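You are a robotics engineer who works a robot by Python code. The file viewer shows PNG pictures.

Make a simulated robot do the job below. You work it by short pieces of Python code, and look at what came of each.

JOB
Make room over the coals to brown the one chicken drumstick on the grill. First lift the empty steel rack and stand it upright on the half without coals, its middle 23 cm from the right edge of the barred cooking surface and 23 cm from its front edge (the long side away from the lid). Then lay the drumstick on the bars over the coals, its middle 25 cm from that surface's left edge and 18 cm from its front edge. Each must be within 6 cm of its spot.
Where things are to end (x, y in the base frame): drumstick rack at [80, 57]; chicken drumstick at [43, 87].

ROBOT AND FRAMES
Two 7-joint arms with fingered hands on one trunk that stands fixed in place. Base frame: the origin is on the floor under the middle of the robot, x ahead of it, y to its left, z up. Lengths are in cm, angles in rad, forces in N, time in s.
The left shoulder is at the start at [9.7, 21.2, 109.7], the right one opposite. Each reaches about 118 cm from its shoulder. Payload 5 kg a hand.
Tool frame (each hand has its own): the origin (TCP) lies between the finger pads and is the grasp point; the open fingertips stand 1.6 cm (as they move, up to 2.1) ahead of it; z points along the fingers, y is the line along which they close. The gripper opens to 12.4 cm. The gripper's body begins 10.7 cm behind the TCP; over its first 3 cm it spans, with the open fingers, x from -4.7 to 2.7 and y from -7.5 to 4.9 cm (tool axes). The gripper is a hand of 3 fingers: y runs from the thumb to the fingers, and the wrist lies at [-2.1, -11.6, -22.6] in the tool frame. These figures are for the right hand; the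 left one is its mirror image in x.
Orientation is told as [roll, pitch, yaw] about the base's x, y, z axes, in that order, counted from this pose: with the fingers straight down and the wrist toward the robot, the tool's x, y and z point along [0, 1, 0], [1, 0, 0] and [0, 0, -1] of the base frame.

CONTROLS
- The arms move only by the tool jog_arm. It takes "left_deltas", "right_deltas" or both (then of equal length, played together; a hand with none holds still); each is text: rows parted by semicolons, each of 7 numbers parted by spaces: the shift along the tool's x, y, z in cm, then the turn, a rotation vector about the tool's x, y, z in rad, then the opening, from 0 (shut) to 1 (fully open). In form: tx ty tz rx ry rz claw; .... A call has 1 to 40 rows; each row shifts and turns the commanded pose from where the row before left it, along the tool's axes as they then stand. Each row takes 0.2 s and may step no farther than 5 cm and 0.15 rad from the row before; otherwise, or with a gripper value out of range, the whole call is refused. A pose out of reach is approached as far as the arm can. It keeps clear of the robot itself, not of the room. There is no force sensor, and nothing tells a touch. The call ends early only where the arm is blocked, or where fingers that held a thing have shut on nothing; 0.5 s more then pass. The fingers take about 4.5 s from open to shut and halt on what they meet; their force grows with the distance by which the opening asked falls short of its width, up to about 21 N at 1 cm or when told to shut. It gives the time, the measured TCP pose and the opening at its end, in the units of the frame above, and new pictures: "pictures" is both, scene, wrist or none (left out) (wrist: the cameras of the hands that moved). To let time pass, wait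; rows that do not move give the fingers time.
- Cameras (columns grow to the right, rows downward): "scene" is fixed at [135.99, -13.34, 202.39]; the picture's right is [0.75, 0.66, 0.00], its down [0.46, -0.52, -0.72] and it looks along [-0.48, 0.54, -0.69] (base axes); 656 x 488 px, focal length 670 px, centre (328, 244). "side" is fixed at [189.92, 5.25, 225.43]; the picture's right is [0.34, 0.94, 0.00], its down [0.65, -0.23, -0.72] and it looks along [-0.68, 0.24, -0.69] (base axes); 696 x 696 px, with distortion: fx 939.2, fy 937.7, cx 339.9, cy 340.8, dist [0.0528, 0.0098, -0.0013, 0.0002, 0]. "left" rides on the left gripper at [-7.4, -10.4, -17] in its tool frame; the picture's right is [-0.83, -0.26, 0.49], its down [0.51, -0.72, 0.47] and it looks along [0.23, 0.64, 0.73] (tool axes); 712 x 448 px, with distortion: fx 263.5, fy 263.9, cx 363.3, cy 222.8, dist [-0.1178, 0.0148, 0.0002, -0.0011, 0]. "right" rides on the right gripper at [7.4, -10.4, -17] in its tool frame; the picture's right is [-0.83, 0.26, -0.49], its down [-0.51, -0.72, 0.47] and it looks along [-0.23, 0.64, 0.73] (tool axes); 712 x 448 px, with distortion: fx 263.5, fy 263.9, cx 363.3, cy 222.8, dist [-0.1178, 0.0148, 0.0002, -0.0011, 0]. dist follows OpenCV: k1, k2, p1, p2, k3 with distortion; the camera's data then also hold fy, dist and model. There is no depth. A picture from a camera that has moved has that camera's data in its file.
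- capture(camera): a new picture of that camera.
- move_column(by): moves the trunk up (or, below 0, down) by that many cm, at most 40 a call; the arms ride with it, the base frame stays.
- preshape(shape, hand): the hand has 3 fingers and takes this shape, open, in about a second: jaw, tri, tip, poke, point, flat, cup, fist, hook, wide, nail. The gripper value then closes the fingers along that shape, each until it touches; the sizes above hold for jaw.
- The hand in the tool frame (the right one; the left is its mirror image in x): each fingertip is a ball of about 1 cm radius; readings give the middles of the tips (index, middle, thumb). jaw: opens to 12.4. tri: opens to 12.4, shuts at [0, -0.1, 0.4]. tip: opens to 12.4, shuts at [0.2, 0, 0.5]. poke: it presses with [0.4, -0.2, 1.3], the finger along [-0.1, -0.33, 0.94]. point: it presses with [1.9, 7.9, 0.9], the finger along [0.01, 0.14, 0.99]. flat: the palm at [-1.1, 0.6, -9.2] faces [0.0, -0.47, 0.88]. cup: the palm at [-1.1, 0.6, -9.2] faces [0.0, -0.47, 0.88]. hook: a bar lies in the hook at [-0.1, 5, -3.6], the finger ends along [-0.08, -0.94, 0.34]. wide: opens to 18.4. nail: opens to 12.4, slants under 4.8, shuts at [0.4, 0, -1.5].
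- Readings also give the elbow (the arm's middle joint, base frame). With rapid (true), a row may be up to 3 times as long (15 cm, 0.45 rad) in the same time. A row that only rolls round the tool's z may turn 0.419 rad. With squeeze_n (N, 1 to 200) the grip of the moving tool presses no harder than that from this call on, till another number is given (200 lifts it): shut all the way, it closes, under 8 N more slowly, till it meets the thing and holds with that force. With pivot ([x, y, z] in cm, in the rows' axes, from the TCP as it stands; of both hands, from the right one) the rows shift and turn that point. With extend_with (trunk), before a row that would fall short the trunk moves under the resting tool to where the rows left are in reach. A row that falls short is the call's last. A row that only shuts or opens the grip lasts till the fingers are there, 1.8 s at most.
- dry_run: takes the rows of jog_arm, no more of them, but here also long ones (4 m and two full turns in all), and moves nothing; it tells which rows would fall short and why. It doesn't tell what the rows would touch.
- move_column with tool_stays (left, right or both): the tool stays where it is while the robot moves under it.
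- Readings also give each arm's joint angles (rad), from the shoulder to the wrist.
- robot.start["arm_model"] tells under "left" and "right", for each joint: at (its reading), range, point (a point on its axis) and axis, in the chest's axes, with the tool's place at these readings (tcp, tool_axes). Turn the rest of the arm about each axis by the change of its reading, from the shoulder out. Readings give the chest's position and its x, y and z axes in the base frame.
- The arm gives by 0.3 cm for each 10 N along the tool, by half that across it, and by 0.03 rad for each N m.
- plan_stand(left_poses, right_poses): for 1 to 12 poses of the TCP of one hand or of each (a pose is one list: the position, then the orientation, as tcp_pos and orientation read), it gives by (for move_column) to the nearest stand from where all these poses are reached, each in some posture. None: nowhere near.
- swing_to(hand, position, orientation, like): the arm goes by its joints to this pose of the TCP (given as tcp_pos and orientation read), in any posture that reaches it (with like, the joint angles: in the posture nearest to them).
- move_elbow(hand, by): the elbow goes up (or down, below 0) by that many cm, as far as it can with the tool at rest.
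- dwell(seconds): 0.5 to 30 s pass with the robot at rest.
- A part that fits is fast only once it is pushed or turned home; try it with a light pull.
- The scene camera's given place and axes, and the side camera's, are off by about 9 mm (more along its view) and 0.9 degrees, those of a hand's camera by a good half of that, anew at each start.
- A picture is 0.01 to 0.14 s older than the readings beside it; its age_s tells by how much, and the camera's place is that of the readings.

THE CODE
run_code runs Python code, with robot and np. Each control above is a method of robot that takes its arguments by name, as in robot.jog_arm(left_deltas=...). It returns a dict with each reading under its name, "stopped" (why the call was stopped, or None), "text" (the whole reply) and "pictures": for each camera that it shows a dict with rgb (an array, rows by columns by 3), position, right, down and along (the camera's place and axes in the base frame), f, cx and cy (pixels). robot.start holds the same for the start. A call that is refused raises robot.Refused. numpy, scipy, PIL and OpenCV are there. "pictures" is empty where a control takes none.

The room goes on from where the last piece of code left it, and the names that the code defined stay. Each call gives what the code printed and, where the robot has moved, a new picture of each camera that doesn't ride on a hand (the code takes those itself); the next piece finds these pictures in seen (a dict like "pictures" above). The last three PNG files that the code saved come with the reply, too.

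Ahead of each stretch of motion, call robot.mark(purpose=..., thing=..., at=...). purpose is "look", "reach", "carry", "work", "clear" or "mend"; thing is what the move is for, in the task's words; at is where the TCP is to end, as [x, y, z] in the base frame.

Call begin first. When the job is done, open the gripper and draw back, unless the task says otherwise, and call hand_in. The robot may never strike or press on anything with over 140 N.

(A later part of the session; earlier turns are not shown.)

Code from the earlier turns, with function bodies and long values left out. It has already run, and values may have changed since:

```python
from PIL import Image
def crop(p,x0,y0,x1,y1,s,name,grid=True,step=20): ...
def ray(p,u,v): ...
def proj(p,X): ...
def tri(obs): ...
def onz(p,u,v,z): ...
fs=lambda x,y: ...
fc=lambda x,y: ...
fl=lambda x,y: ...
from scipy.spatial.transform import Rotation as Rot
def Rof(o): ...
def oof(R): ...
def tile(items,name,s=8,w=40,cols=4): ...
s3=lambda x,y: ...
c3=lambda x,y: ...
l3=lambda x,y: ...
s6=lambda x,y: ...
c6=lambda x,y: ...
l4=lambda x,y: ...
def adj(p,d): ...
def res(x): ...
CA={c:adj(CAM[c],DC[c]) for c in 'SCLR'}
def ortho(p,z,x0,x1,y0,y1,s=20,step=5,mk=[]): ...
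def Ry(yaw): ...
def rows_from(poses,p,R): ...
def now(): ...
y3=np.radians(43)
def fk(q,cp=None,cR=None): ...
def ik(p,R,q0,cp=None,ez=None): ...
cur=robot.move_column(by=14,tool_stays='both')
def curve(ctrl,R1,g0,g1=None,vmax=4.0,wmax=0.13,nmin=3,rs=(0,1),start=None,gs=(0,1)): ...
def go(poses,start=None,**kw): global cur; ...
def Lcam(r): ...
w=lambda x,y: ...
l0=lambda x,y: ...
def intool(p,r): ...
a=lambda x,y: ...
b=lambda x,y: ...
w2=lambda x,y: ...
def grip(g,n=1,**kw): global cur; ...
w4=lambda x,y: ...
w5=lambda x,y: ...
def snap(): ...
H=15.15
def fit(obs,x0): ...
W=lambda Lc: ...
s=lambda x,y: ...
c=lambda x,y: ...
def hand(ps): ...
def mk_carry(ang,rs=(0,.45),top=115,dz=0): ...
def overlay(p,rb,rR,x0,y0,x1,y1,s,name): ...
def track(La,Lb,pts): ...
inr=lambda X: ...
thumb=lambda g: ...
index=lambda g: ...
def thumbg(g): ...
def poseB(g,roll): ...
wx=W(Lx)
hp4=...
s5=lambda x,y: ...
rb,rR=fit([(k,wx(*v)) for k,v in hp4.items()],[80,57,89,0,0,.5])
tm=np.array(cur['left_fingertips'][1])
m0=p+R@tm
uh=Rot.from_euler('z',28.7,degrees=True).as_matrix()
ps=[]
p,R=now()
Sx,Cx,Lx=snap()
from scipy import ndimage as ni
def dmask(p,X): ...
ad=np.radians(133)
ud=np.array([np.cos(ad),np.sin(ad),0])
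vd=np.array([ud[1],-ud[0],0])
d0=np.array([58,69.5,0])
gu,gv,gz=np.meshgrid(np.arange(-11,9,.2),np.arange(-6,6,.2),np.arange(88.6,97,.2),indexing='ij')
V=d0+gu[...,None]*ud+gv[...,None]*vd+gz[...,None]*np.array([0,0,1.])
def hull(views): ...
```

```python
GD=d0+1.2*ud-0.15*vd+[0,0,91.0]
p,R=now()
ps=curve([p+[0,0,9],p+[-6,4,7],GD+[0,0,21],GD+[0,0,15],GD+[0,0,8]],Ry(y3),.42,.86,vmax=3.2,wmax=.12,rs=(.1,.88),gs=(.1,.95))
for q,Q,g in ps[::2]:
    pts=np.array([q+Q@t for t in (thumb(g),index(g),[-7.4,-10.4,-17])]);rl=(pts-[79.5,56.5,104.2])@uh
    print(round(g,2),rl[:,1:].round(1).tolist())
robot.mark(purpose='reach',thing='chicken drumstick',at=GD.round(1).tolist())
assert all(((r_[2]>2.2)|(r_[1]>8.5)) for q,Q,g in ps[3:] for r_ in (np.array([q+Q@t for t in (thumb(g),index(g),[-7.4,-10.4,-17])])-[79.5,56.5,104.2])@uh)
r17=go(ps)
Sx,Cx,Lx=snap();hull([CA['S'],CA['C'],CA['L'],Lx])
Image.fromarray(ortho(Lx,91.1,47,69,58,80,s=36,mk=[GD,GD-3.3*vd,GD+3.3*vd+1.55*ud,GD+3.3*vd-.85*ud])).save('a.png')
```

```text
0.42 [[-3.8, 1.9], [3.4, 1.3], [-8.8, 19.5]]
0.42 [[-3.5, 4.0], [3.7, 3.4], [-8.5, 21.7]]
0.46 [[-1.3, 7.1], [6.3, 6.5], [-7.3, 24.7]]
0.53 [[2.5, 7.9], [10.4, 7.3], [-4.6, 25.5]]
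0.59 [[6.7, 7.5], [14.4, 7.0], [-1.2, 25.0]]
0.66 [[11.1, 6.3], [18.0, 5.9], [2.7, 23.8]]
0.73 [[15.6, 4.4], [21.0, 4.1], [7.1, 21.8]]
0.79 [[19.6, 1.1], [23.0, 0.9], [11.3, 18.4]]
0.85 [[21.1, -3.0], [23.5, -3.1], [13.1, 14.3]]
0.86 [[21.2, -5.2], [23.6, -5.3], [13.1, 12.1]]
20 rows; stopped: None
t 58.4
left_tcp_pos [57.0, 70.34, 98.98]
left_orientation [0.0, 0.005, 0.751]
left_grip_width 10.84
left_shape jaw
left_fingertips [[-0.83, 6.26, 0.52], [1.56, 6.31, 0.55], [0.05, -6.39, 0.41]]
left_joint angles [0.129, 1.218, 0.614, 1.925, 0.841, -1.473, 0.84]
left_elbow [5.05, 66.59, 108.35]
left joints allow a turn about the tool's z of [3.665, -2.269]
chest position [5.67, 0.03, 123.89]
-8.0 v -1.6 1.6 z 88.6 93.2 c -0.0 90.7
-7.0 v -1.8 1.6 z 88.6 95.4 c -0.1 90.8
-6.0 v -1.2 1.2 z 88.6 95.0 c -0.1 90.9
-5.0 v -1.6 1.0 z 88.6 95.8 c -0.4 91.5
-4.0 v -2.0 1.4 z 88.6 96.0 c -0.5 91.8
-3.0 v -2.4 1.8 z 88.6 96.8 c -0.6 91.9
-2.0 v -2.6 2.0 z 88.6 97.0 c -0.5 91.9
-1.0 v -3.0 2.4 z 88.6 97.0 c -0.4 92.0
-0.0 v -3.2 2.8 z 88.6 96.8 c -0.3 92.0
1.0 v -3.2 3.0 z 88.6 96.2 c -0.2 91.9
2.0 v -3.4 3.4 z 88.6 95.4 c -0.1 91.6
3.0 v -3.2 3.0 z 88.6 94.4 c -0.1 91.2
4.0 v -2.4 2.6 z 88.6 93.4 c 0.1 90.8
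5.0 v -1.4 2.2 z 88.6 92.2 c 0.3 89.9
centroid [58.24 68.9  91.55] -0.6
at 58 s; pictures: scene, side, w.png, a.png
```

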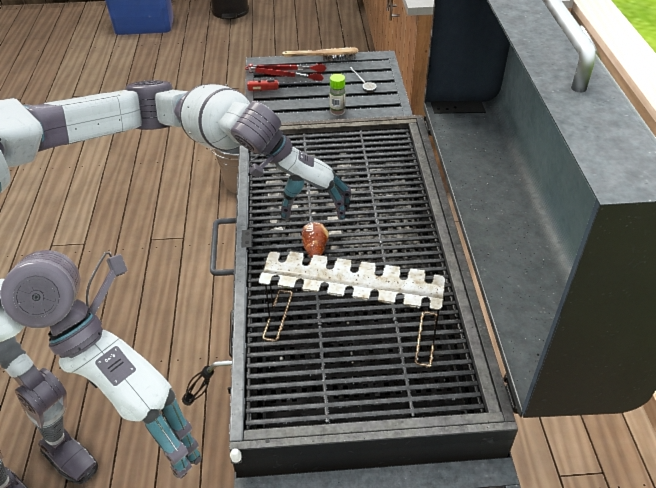

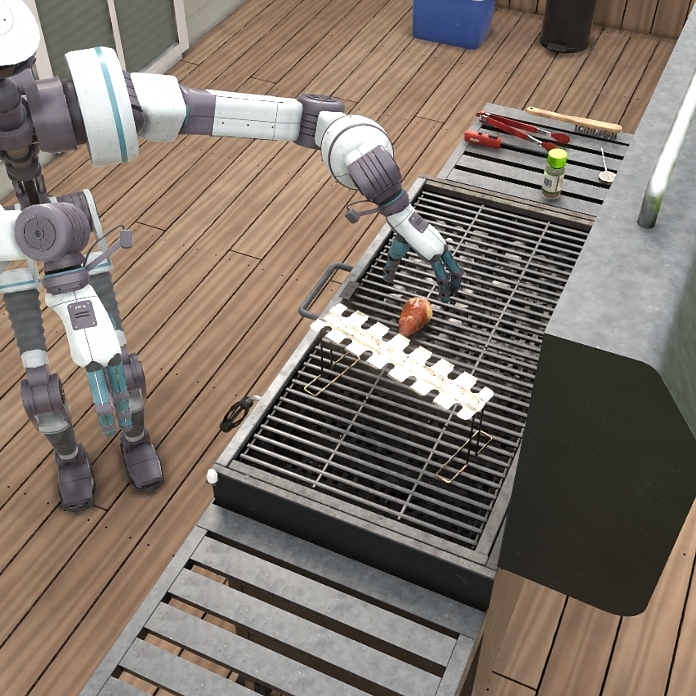

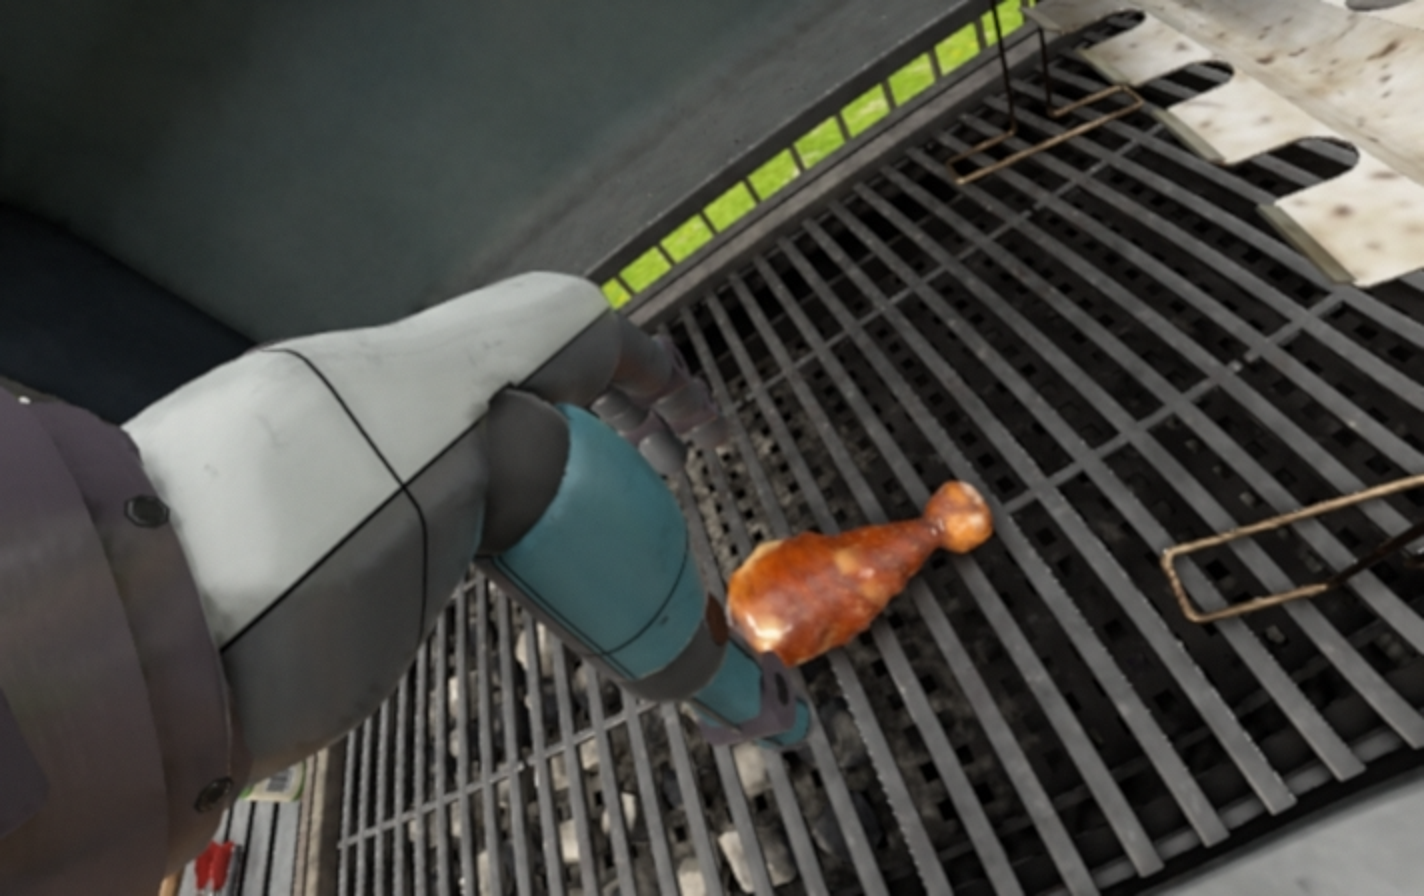

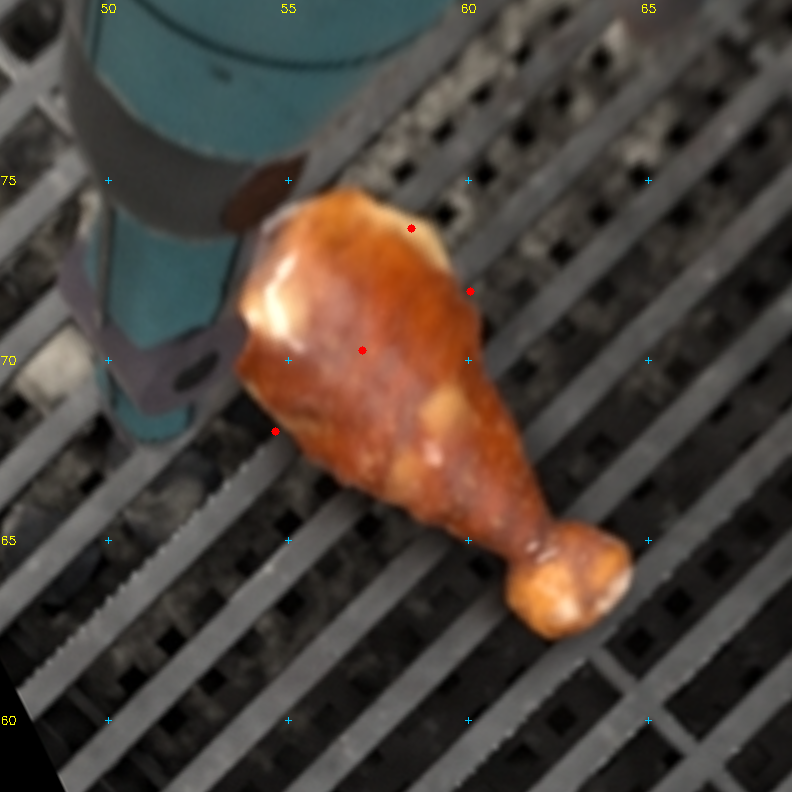

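```python
robot.mark(purpose='reach',thing='chicken drumstick',at=GD.round(1).tolist())
ps=curve([GD],Ry(y3),.86,.78,vmax=2.0)
ps.append((GD,Ry(y3),0))
r18=go(ps,squeeze_n=12)
```

```text
7 rows; stopped: None
t 62.8
left_tcp_pos [57.09, 70.3, 90.89]
left_orientation [-0.001, -0.003, 0.75]
left_grip_width 4.53
left_shape jaw
left_fingertips [[-0.93, 2.88, 0.44], [1.6, 3.07, 0.55], [0.03, -3.75, 0.39]]
left_joint angles [0.099, 1.155, 0.511, 1.908, 0.742, -1.351, 0.873]
left_elbow [3.46, 65.58, 105.76]
left joints allow a turn about the tool's z of [3.665, -1.222]
chest position [5.53, 0.04, 124.04]
at 63 s; pictures: scene, side, w.png
```

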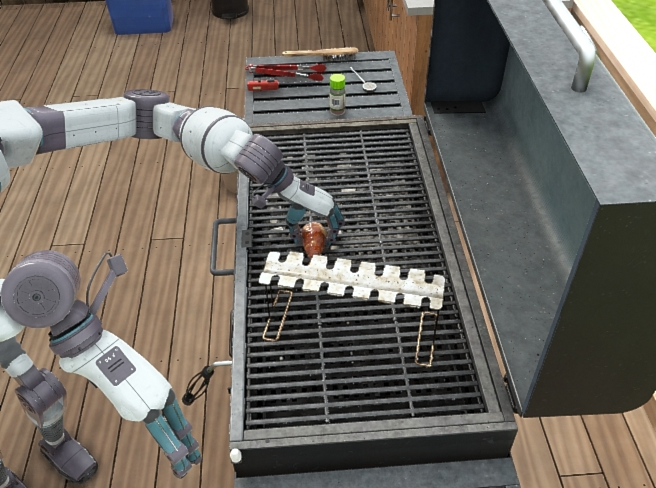

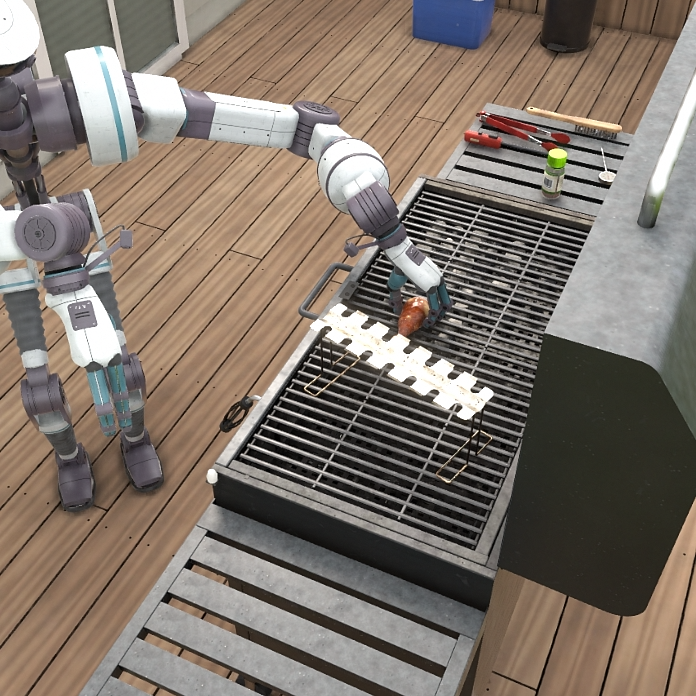

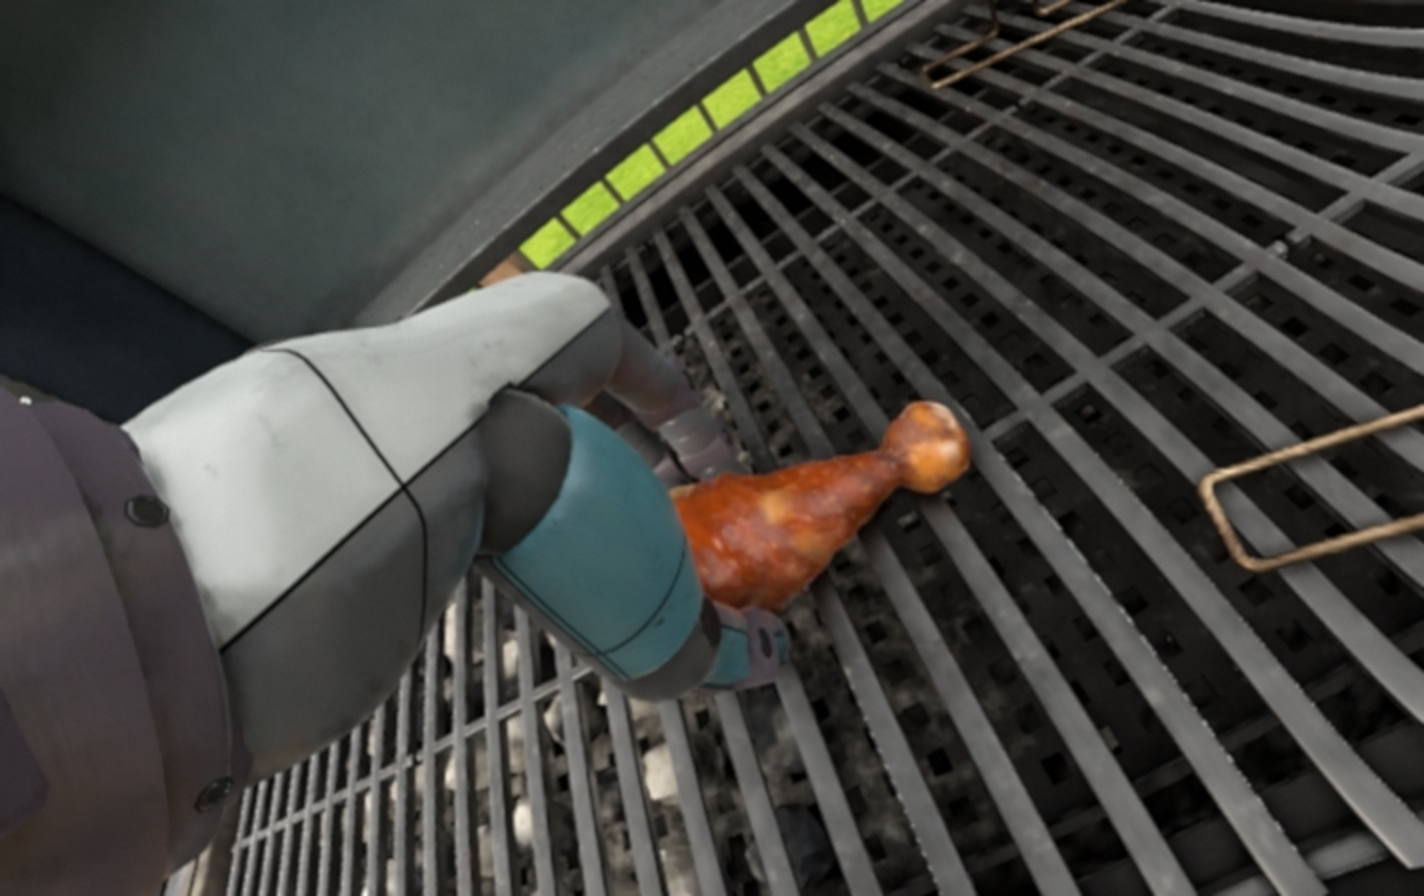

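```python
TD=np.array([43,87,91.0])+2.6*ud
robot.mark(purpose='carry',thing='chicken drumstick',at=TD.round(1).tolist())
p,R=now()
ps=curve([p+[0,0,7],p+[-1,1,6.5],TD+[1,-1,6],TD+[0,0,7],TD+[0,0,2.8]],Ry(y3),0,vmax=2.4)
r19=go(ps)
```

```text
16 rows; stopped: None
t 66.4
left_tcp_pos [41.33, 88.89, 93.77]
left_orientation [0.001, -0.003, 0.75]
left_grip_width 4.42
left_shape jaw
left_fingertips [[-0.77, 2.88, 0.5], [1.66, 2.86, 0.49], [0.03, -3.75, 0.39]]
left_joint angles [-0.044, 0.939, 1.044, 1.7, 0.862, -1.368, 0.272]
left_elbow [-3.84, 61.75, 99.98]
left joints allow a turn about the tool's z of [2.094, -2.793]
chest position [5.52, 0.05, 123.99]
at 66 s; pictures: scene, side, w.png
```

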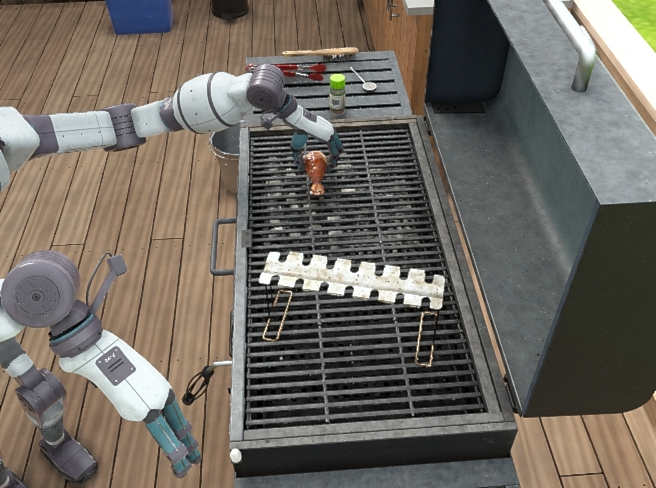

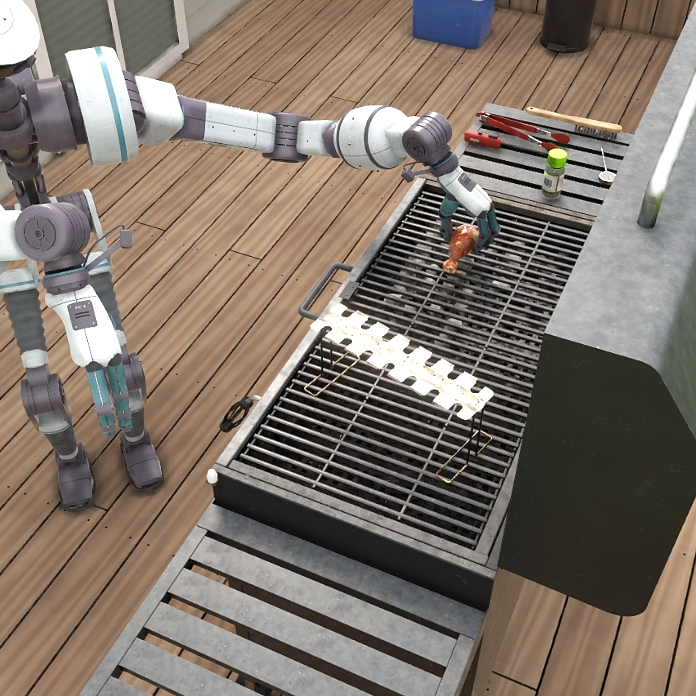

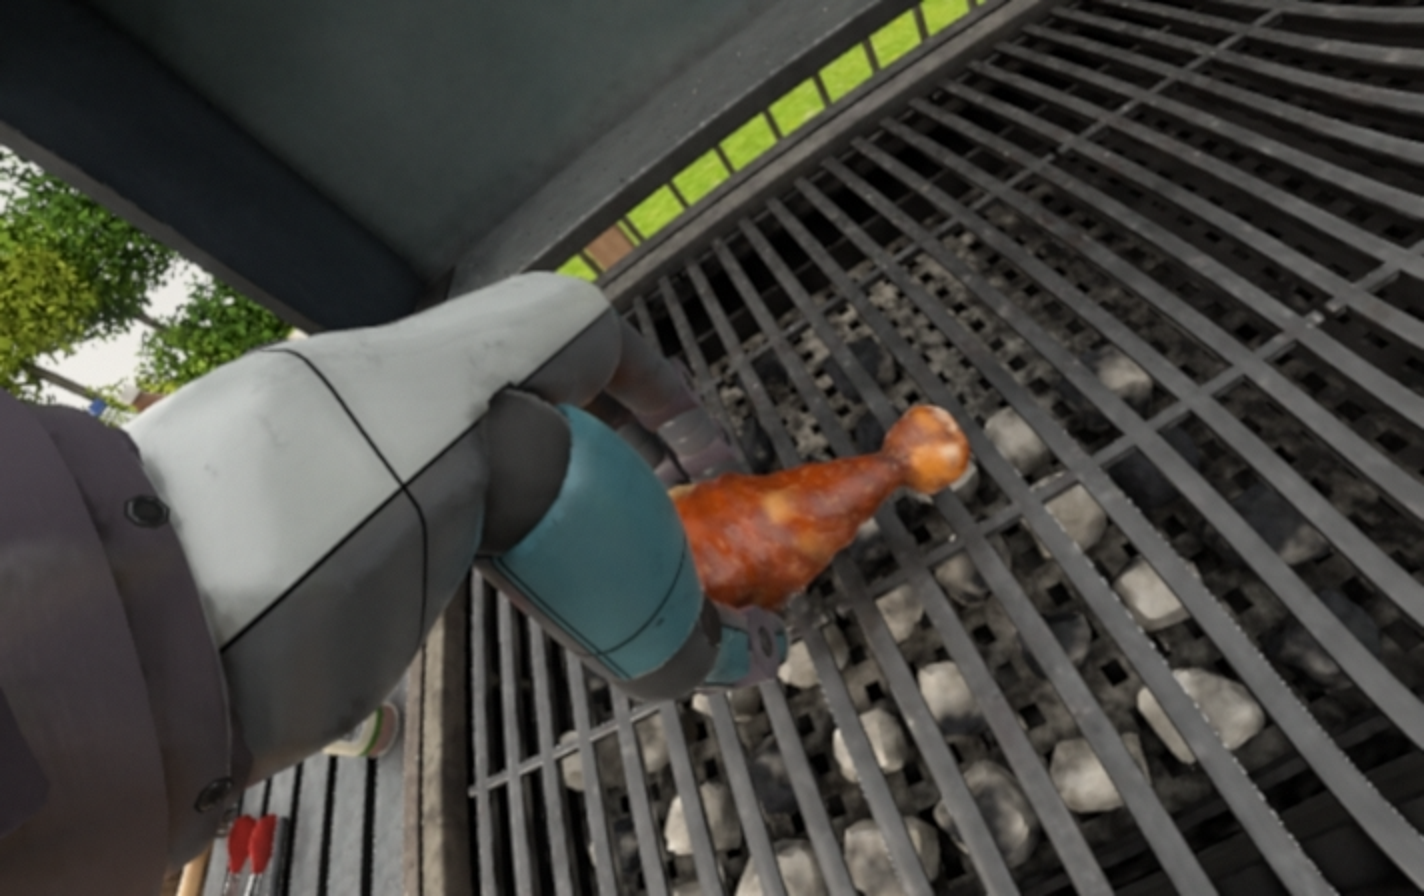

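```python
TD[2]=90.9
robot.mark(purpose='carry',thing='chicken drumstick',at=TD.round(1).tolist())
r20=go(curve([TD],Ry(y3),0,vmax=0.9))
robot.mark(purpose='clear',thing='chicken drumstick',at=TD.round(1).tolist())
r21=grip(0.8)
```

```text
5 rows; stopped: None
t 67.8
left_tcp_pos [41.23, 88.77, 91.07]
left_orientation [0.001, -0.003, 0.75]
left_grip_width 4.42
left_shape jaw
left_fingertips [[-0.77, 2.88, 0.5], [1.66, 2.86, 0.49], [0.03, -3.75, 0.39]]
left_joint angles [-0.058, 0.918, 1.014, 1.693, 0.853, -1.319, 0.276]
left_elbow [-4.58, 60.97, 99.36]
left joints allow a turn about the tool's z of [2.443, -2.793]
chest position [5.73, -0.01, 123.96]
stopped: None
t 69.8
left_tcp_pos [41.21, 88.76, 91.07]
left_orientation [-0.001, -0.003, 0.75]
left_grip_width 10.1
left_shape jaw
left_fingertips [[-0.86, 5.93, 0.52], [1.55, 5.92, 0.48], [0.02, -6.13, 0.41]]
left_joint angles [-0.058, 0.918, 1.014, 1.693, 0.853, -1.319, 0.276]
left_elbow [-4.58, 60.97, 99.36]
left joints allow a turn about the tool's z of [2.443, -2.793]
at 70 s; pictures: scene, side, w.png
```

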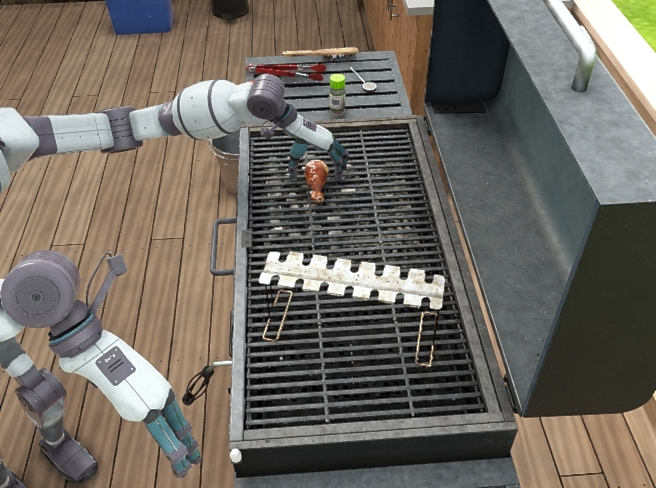

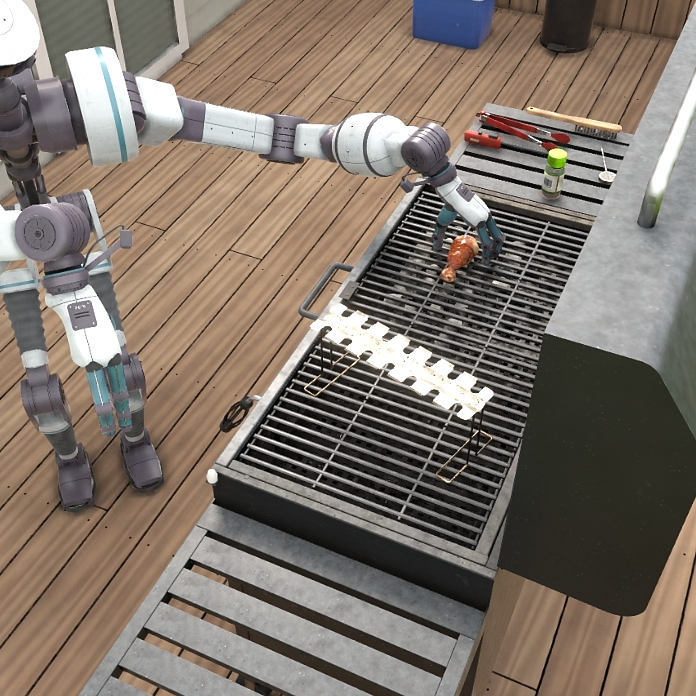

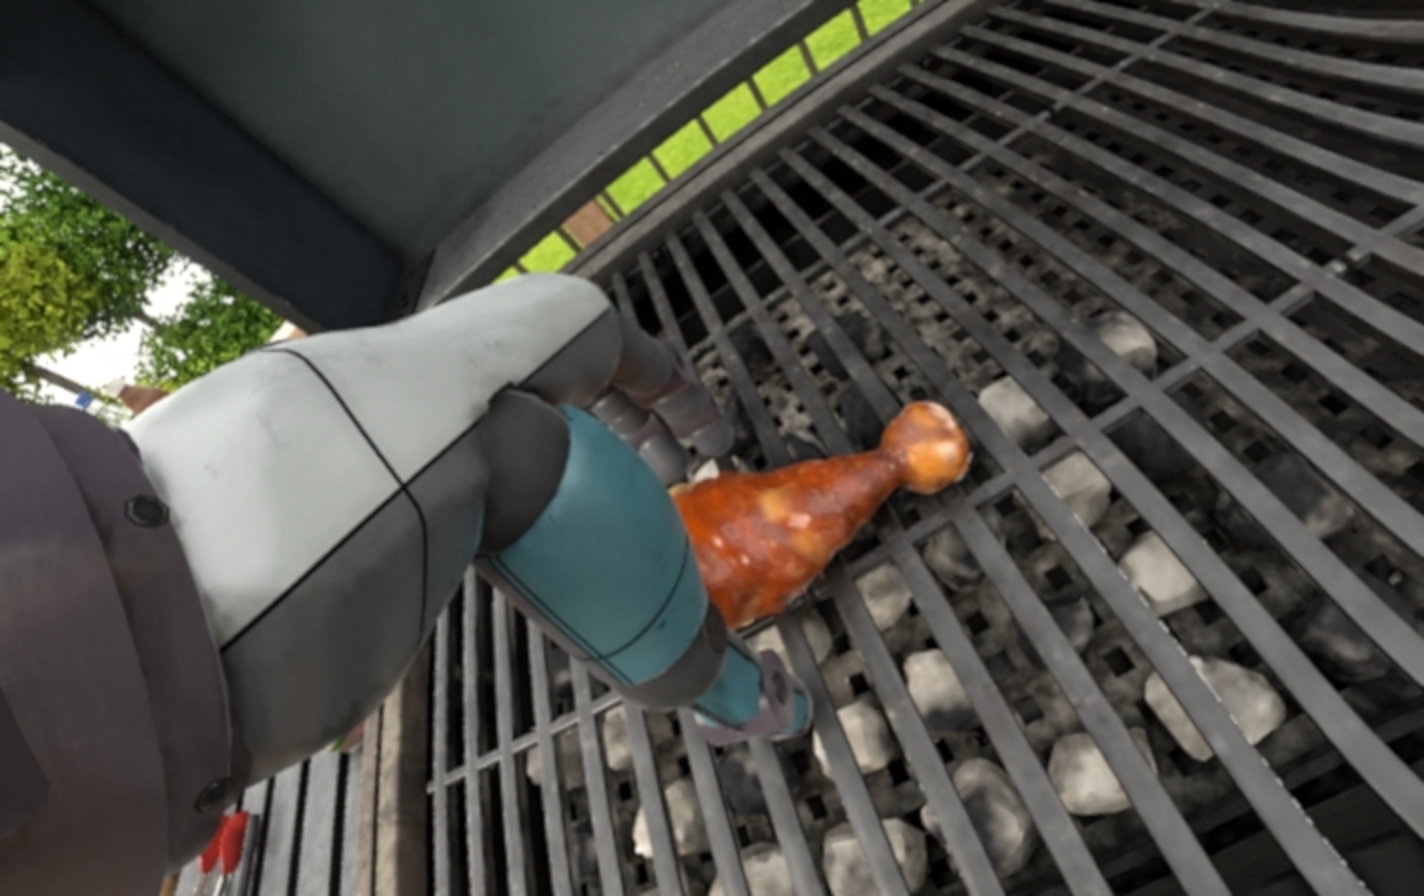

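```python
p,R=now();E=p+[-4,-6,22]
robot.mark(purpose='clear',thing='chicken drumstick',at=E.round(1).tolist())
r22=go(curve([p+[0,0,10],p+[0,0,16],E],R,.8,1,vmax=3.5,gs=(0,.6)))
Sx,Cx,Lx=snap()
Image.fromarray(np.hstack([ortho(c_,91,32,54,76,98,s=20,mk=[(43,87)]) for c_ in (Sx,Cx,Lx)])).save('a.png')
s5=lambda x,y:(Sx,285+x/5-.5,290+y/5-.5)
ft=np.array([onz(*s5(*q),89) for q in [(757,921),(820,964),(1035,740),(975,703),(152,529),(97,492)]])
print('rack middle',(ft[2]+ft[5])/2,(ft[3]+ft[4])/2)
rc=(ft[2]+ft[5]+ft[3]+ft[4])/4
overlay(Cx,rc,uh,230,40,470,390,3,'b.png')
```

```text
9 rows; stopped: None
t 72.0
left_tcp_pos [37.34, 82.75, 113.13]
left_orientation [-0.003, 0.004, 0.749]
left_grip_width 11.64
left_shape jaw
left_fingertips [[-0.92, 7.12, 0.37], [1.45, 7.13, 0.53], [0.09, -7.21, 0.15]]
left_joint angles [-0.045, 1.058, 1.339, 1.878, 0.974, -1.768, 0.335]
left_elbow [-2.38, 64.82, 104.96]
left joints allow a turn about the tool's z of [1.92, -1.222]
chest position [5.71, -0.01, 124.01]
rack middle [79.535 56.34  89.   ] [79.645 56.39  89.   ]
at 74 s; pictures: scene, side, w.png, a.png, b.png
```

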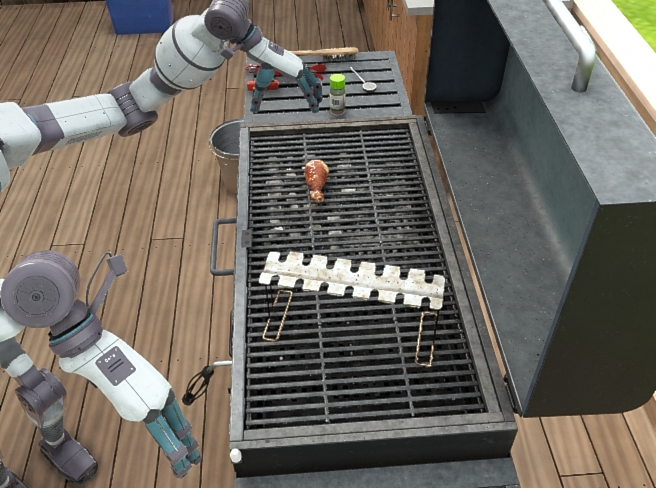

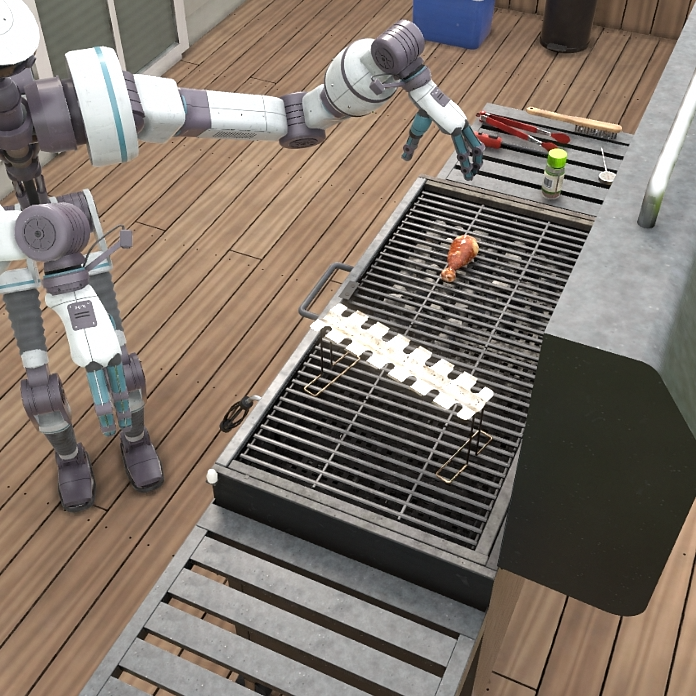

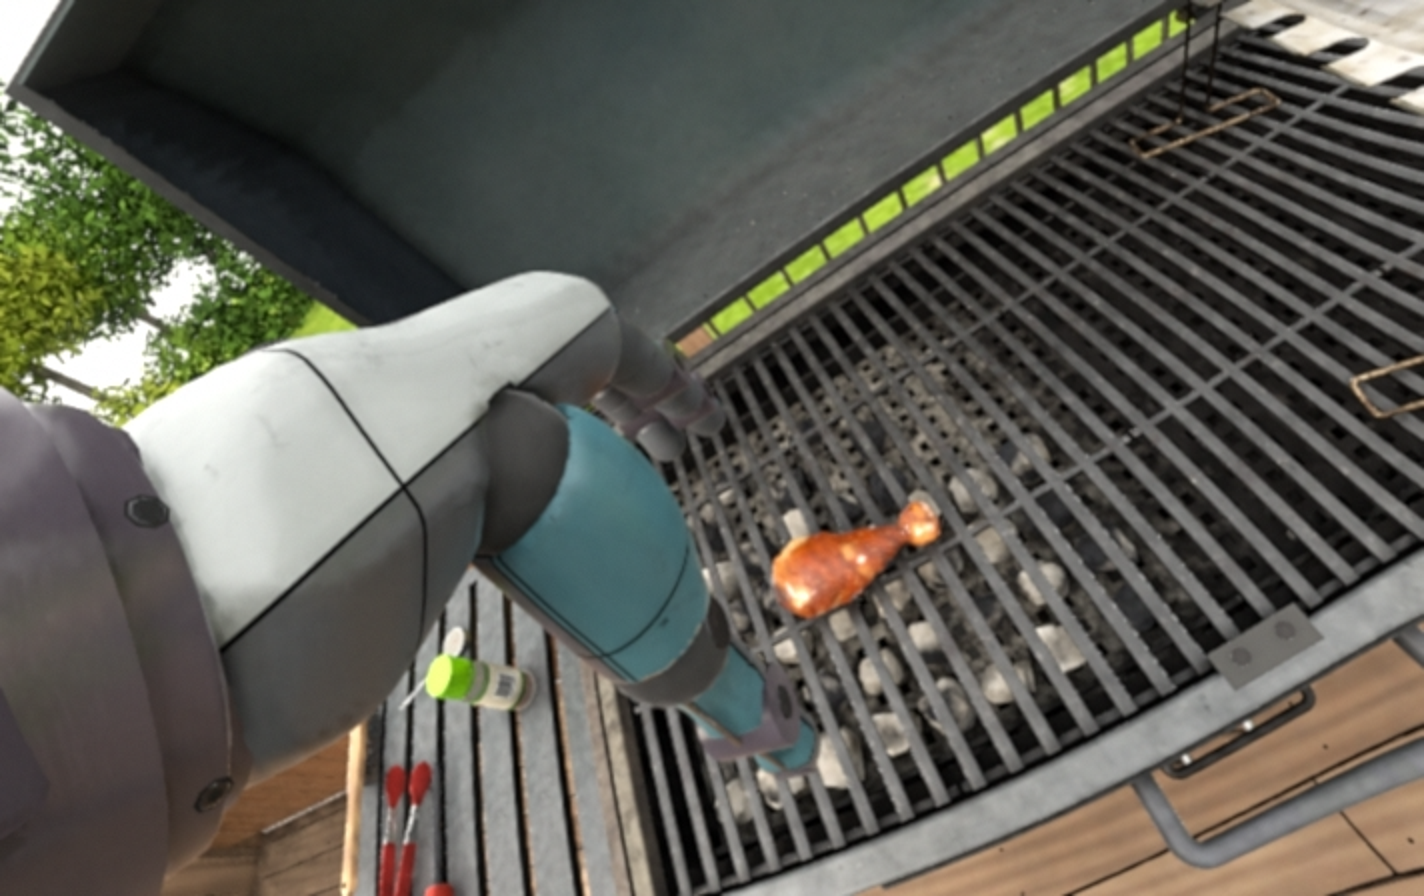

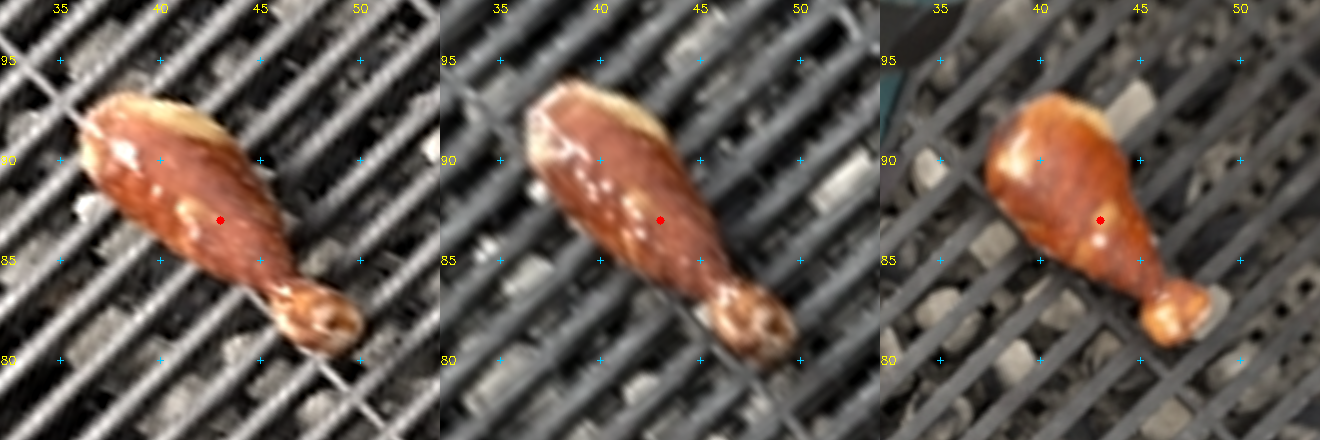

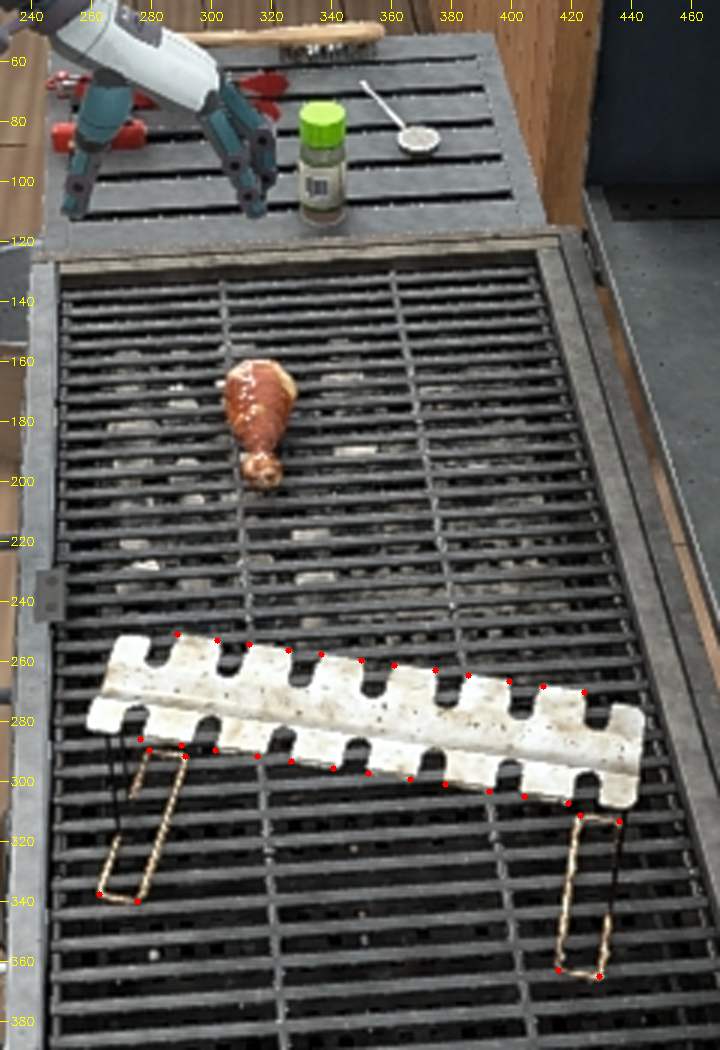

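Request:
hand_in()

```text
Handed in.
```

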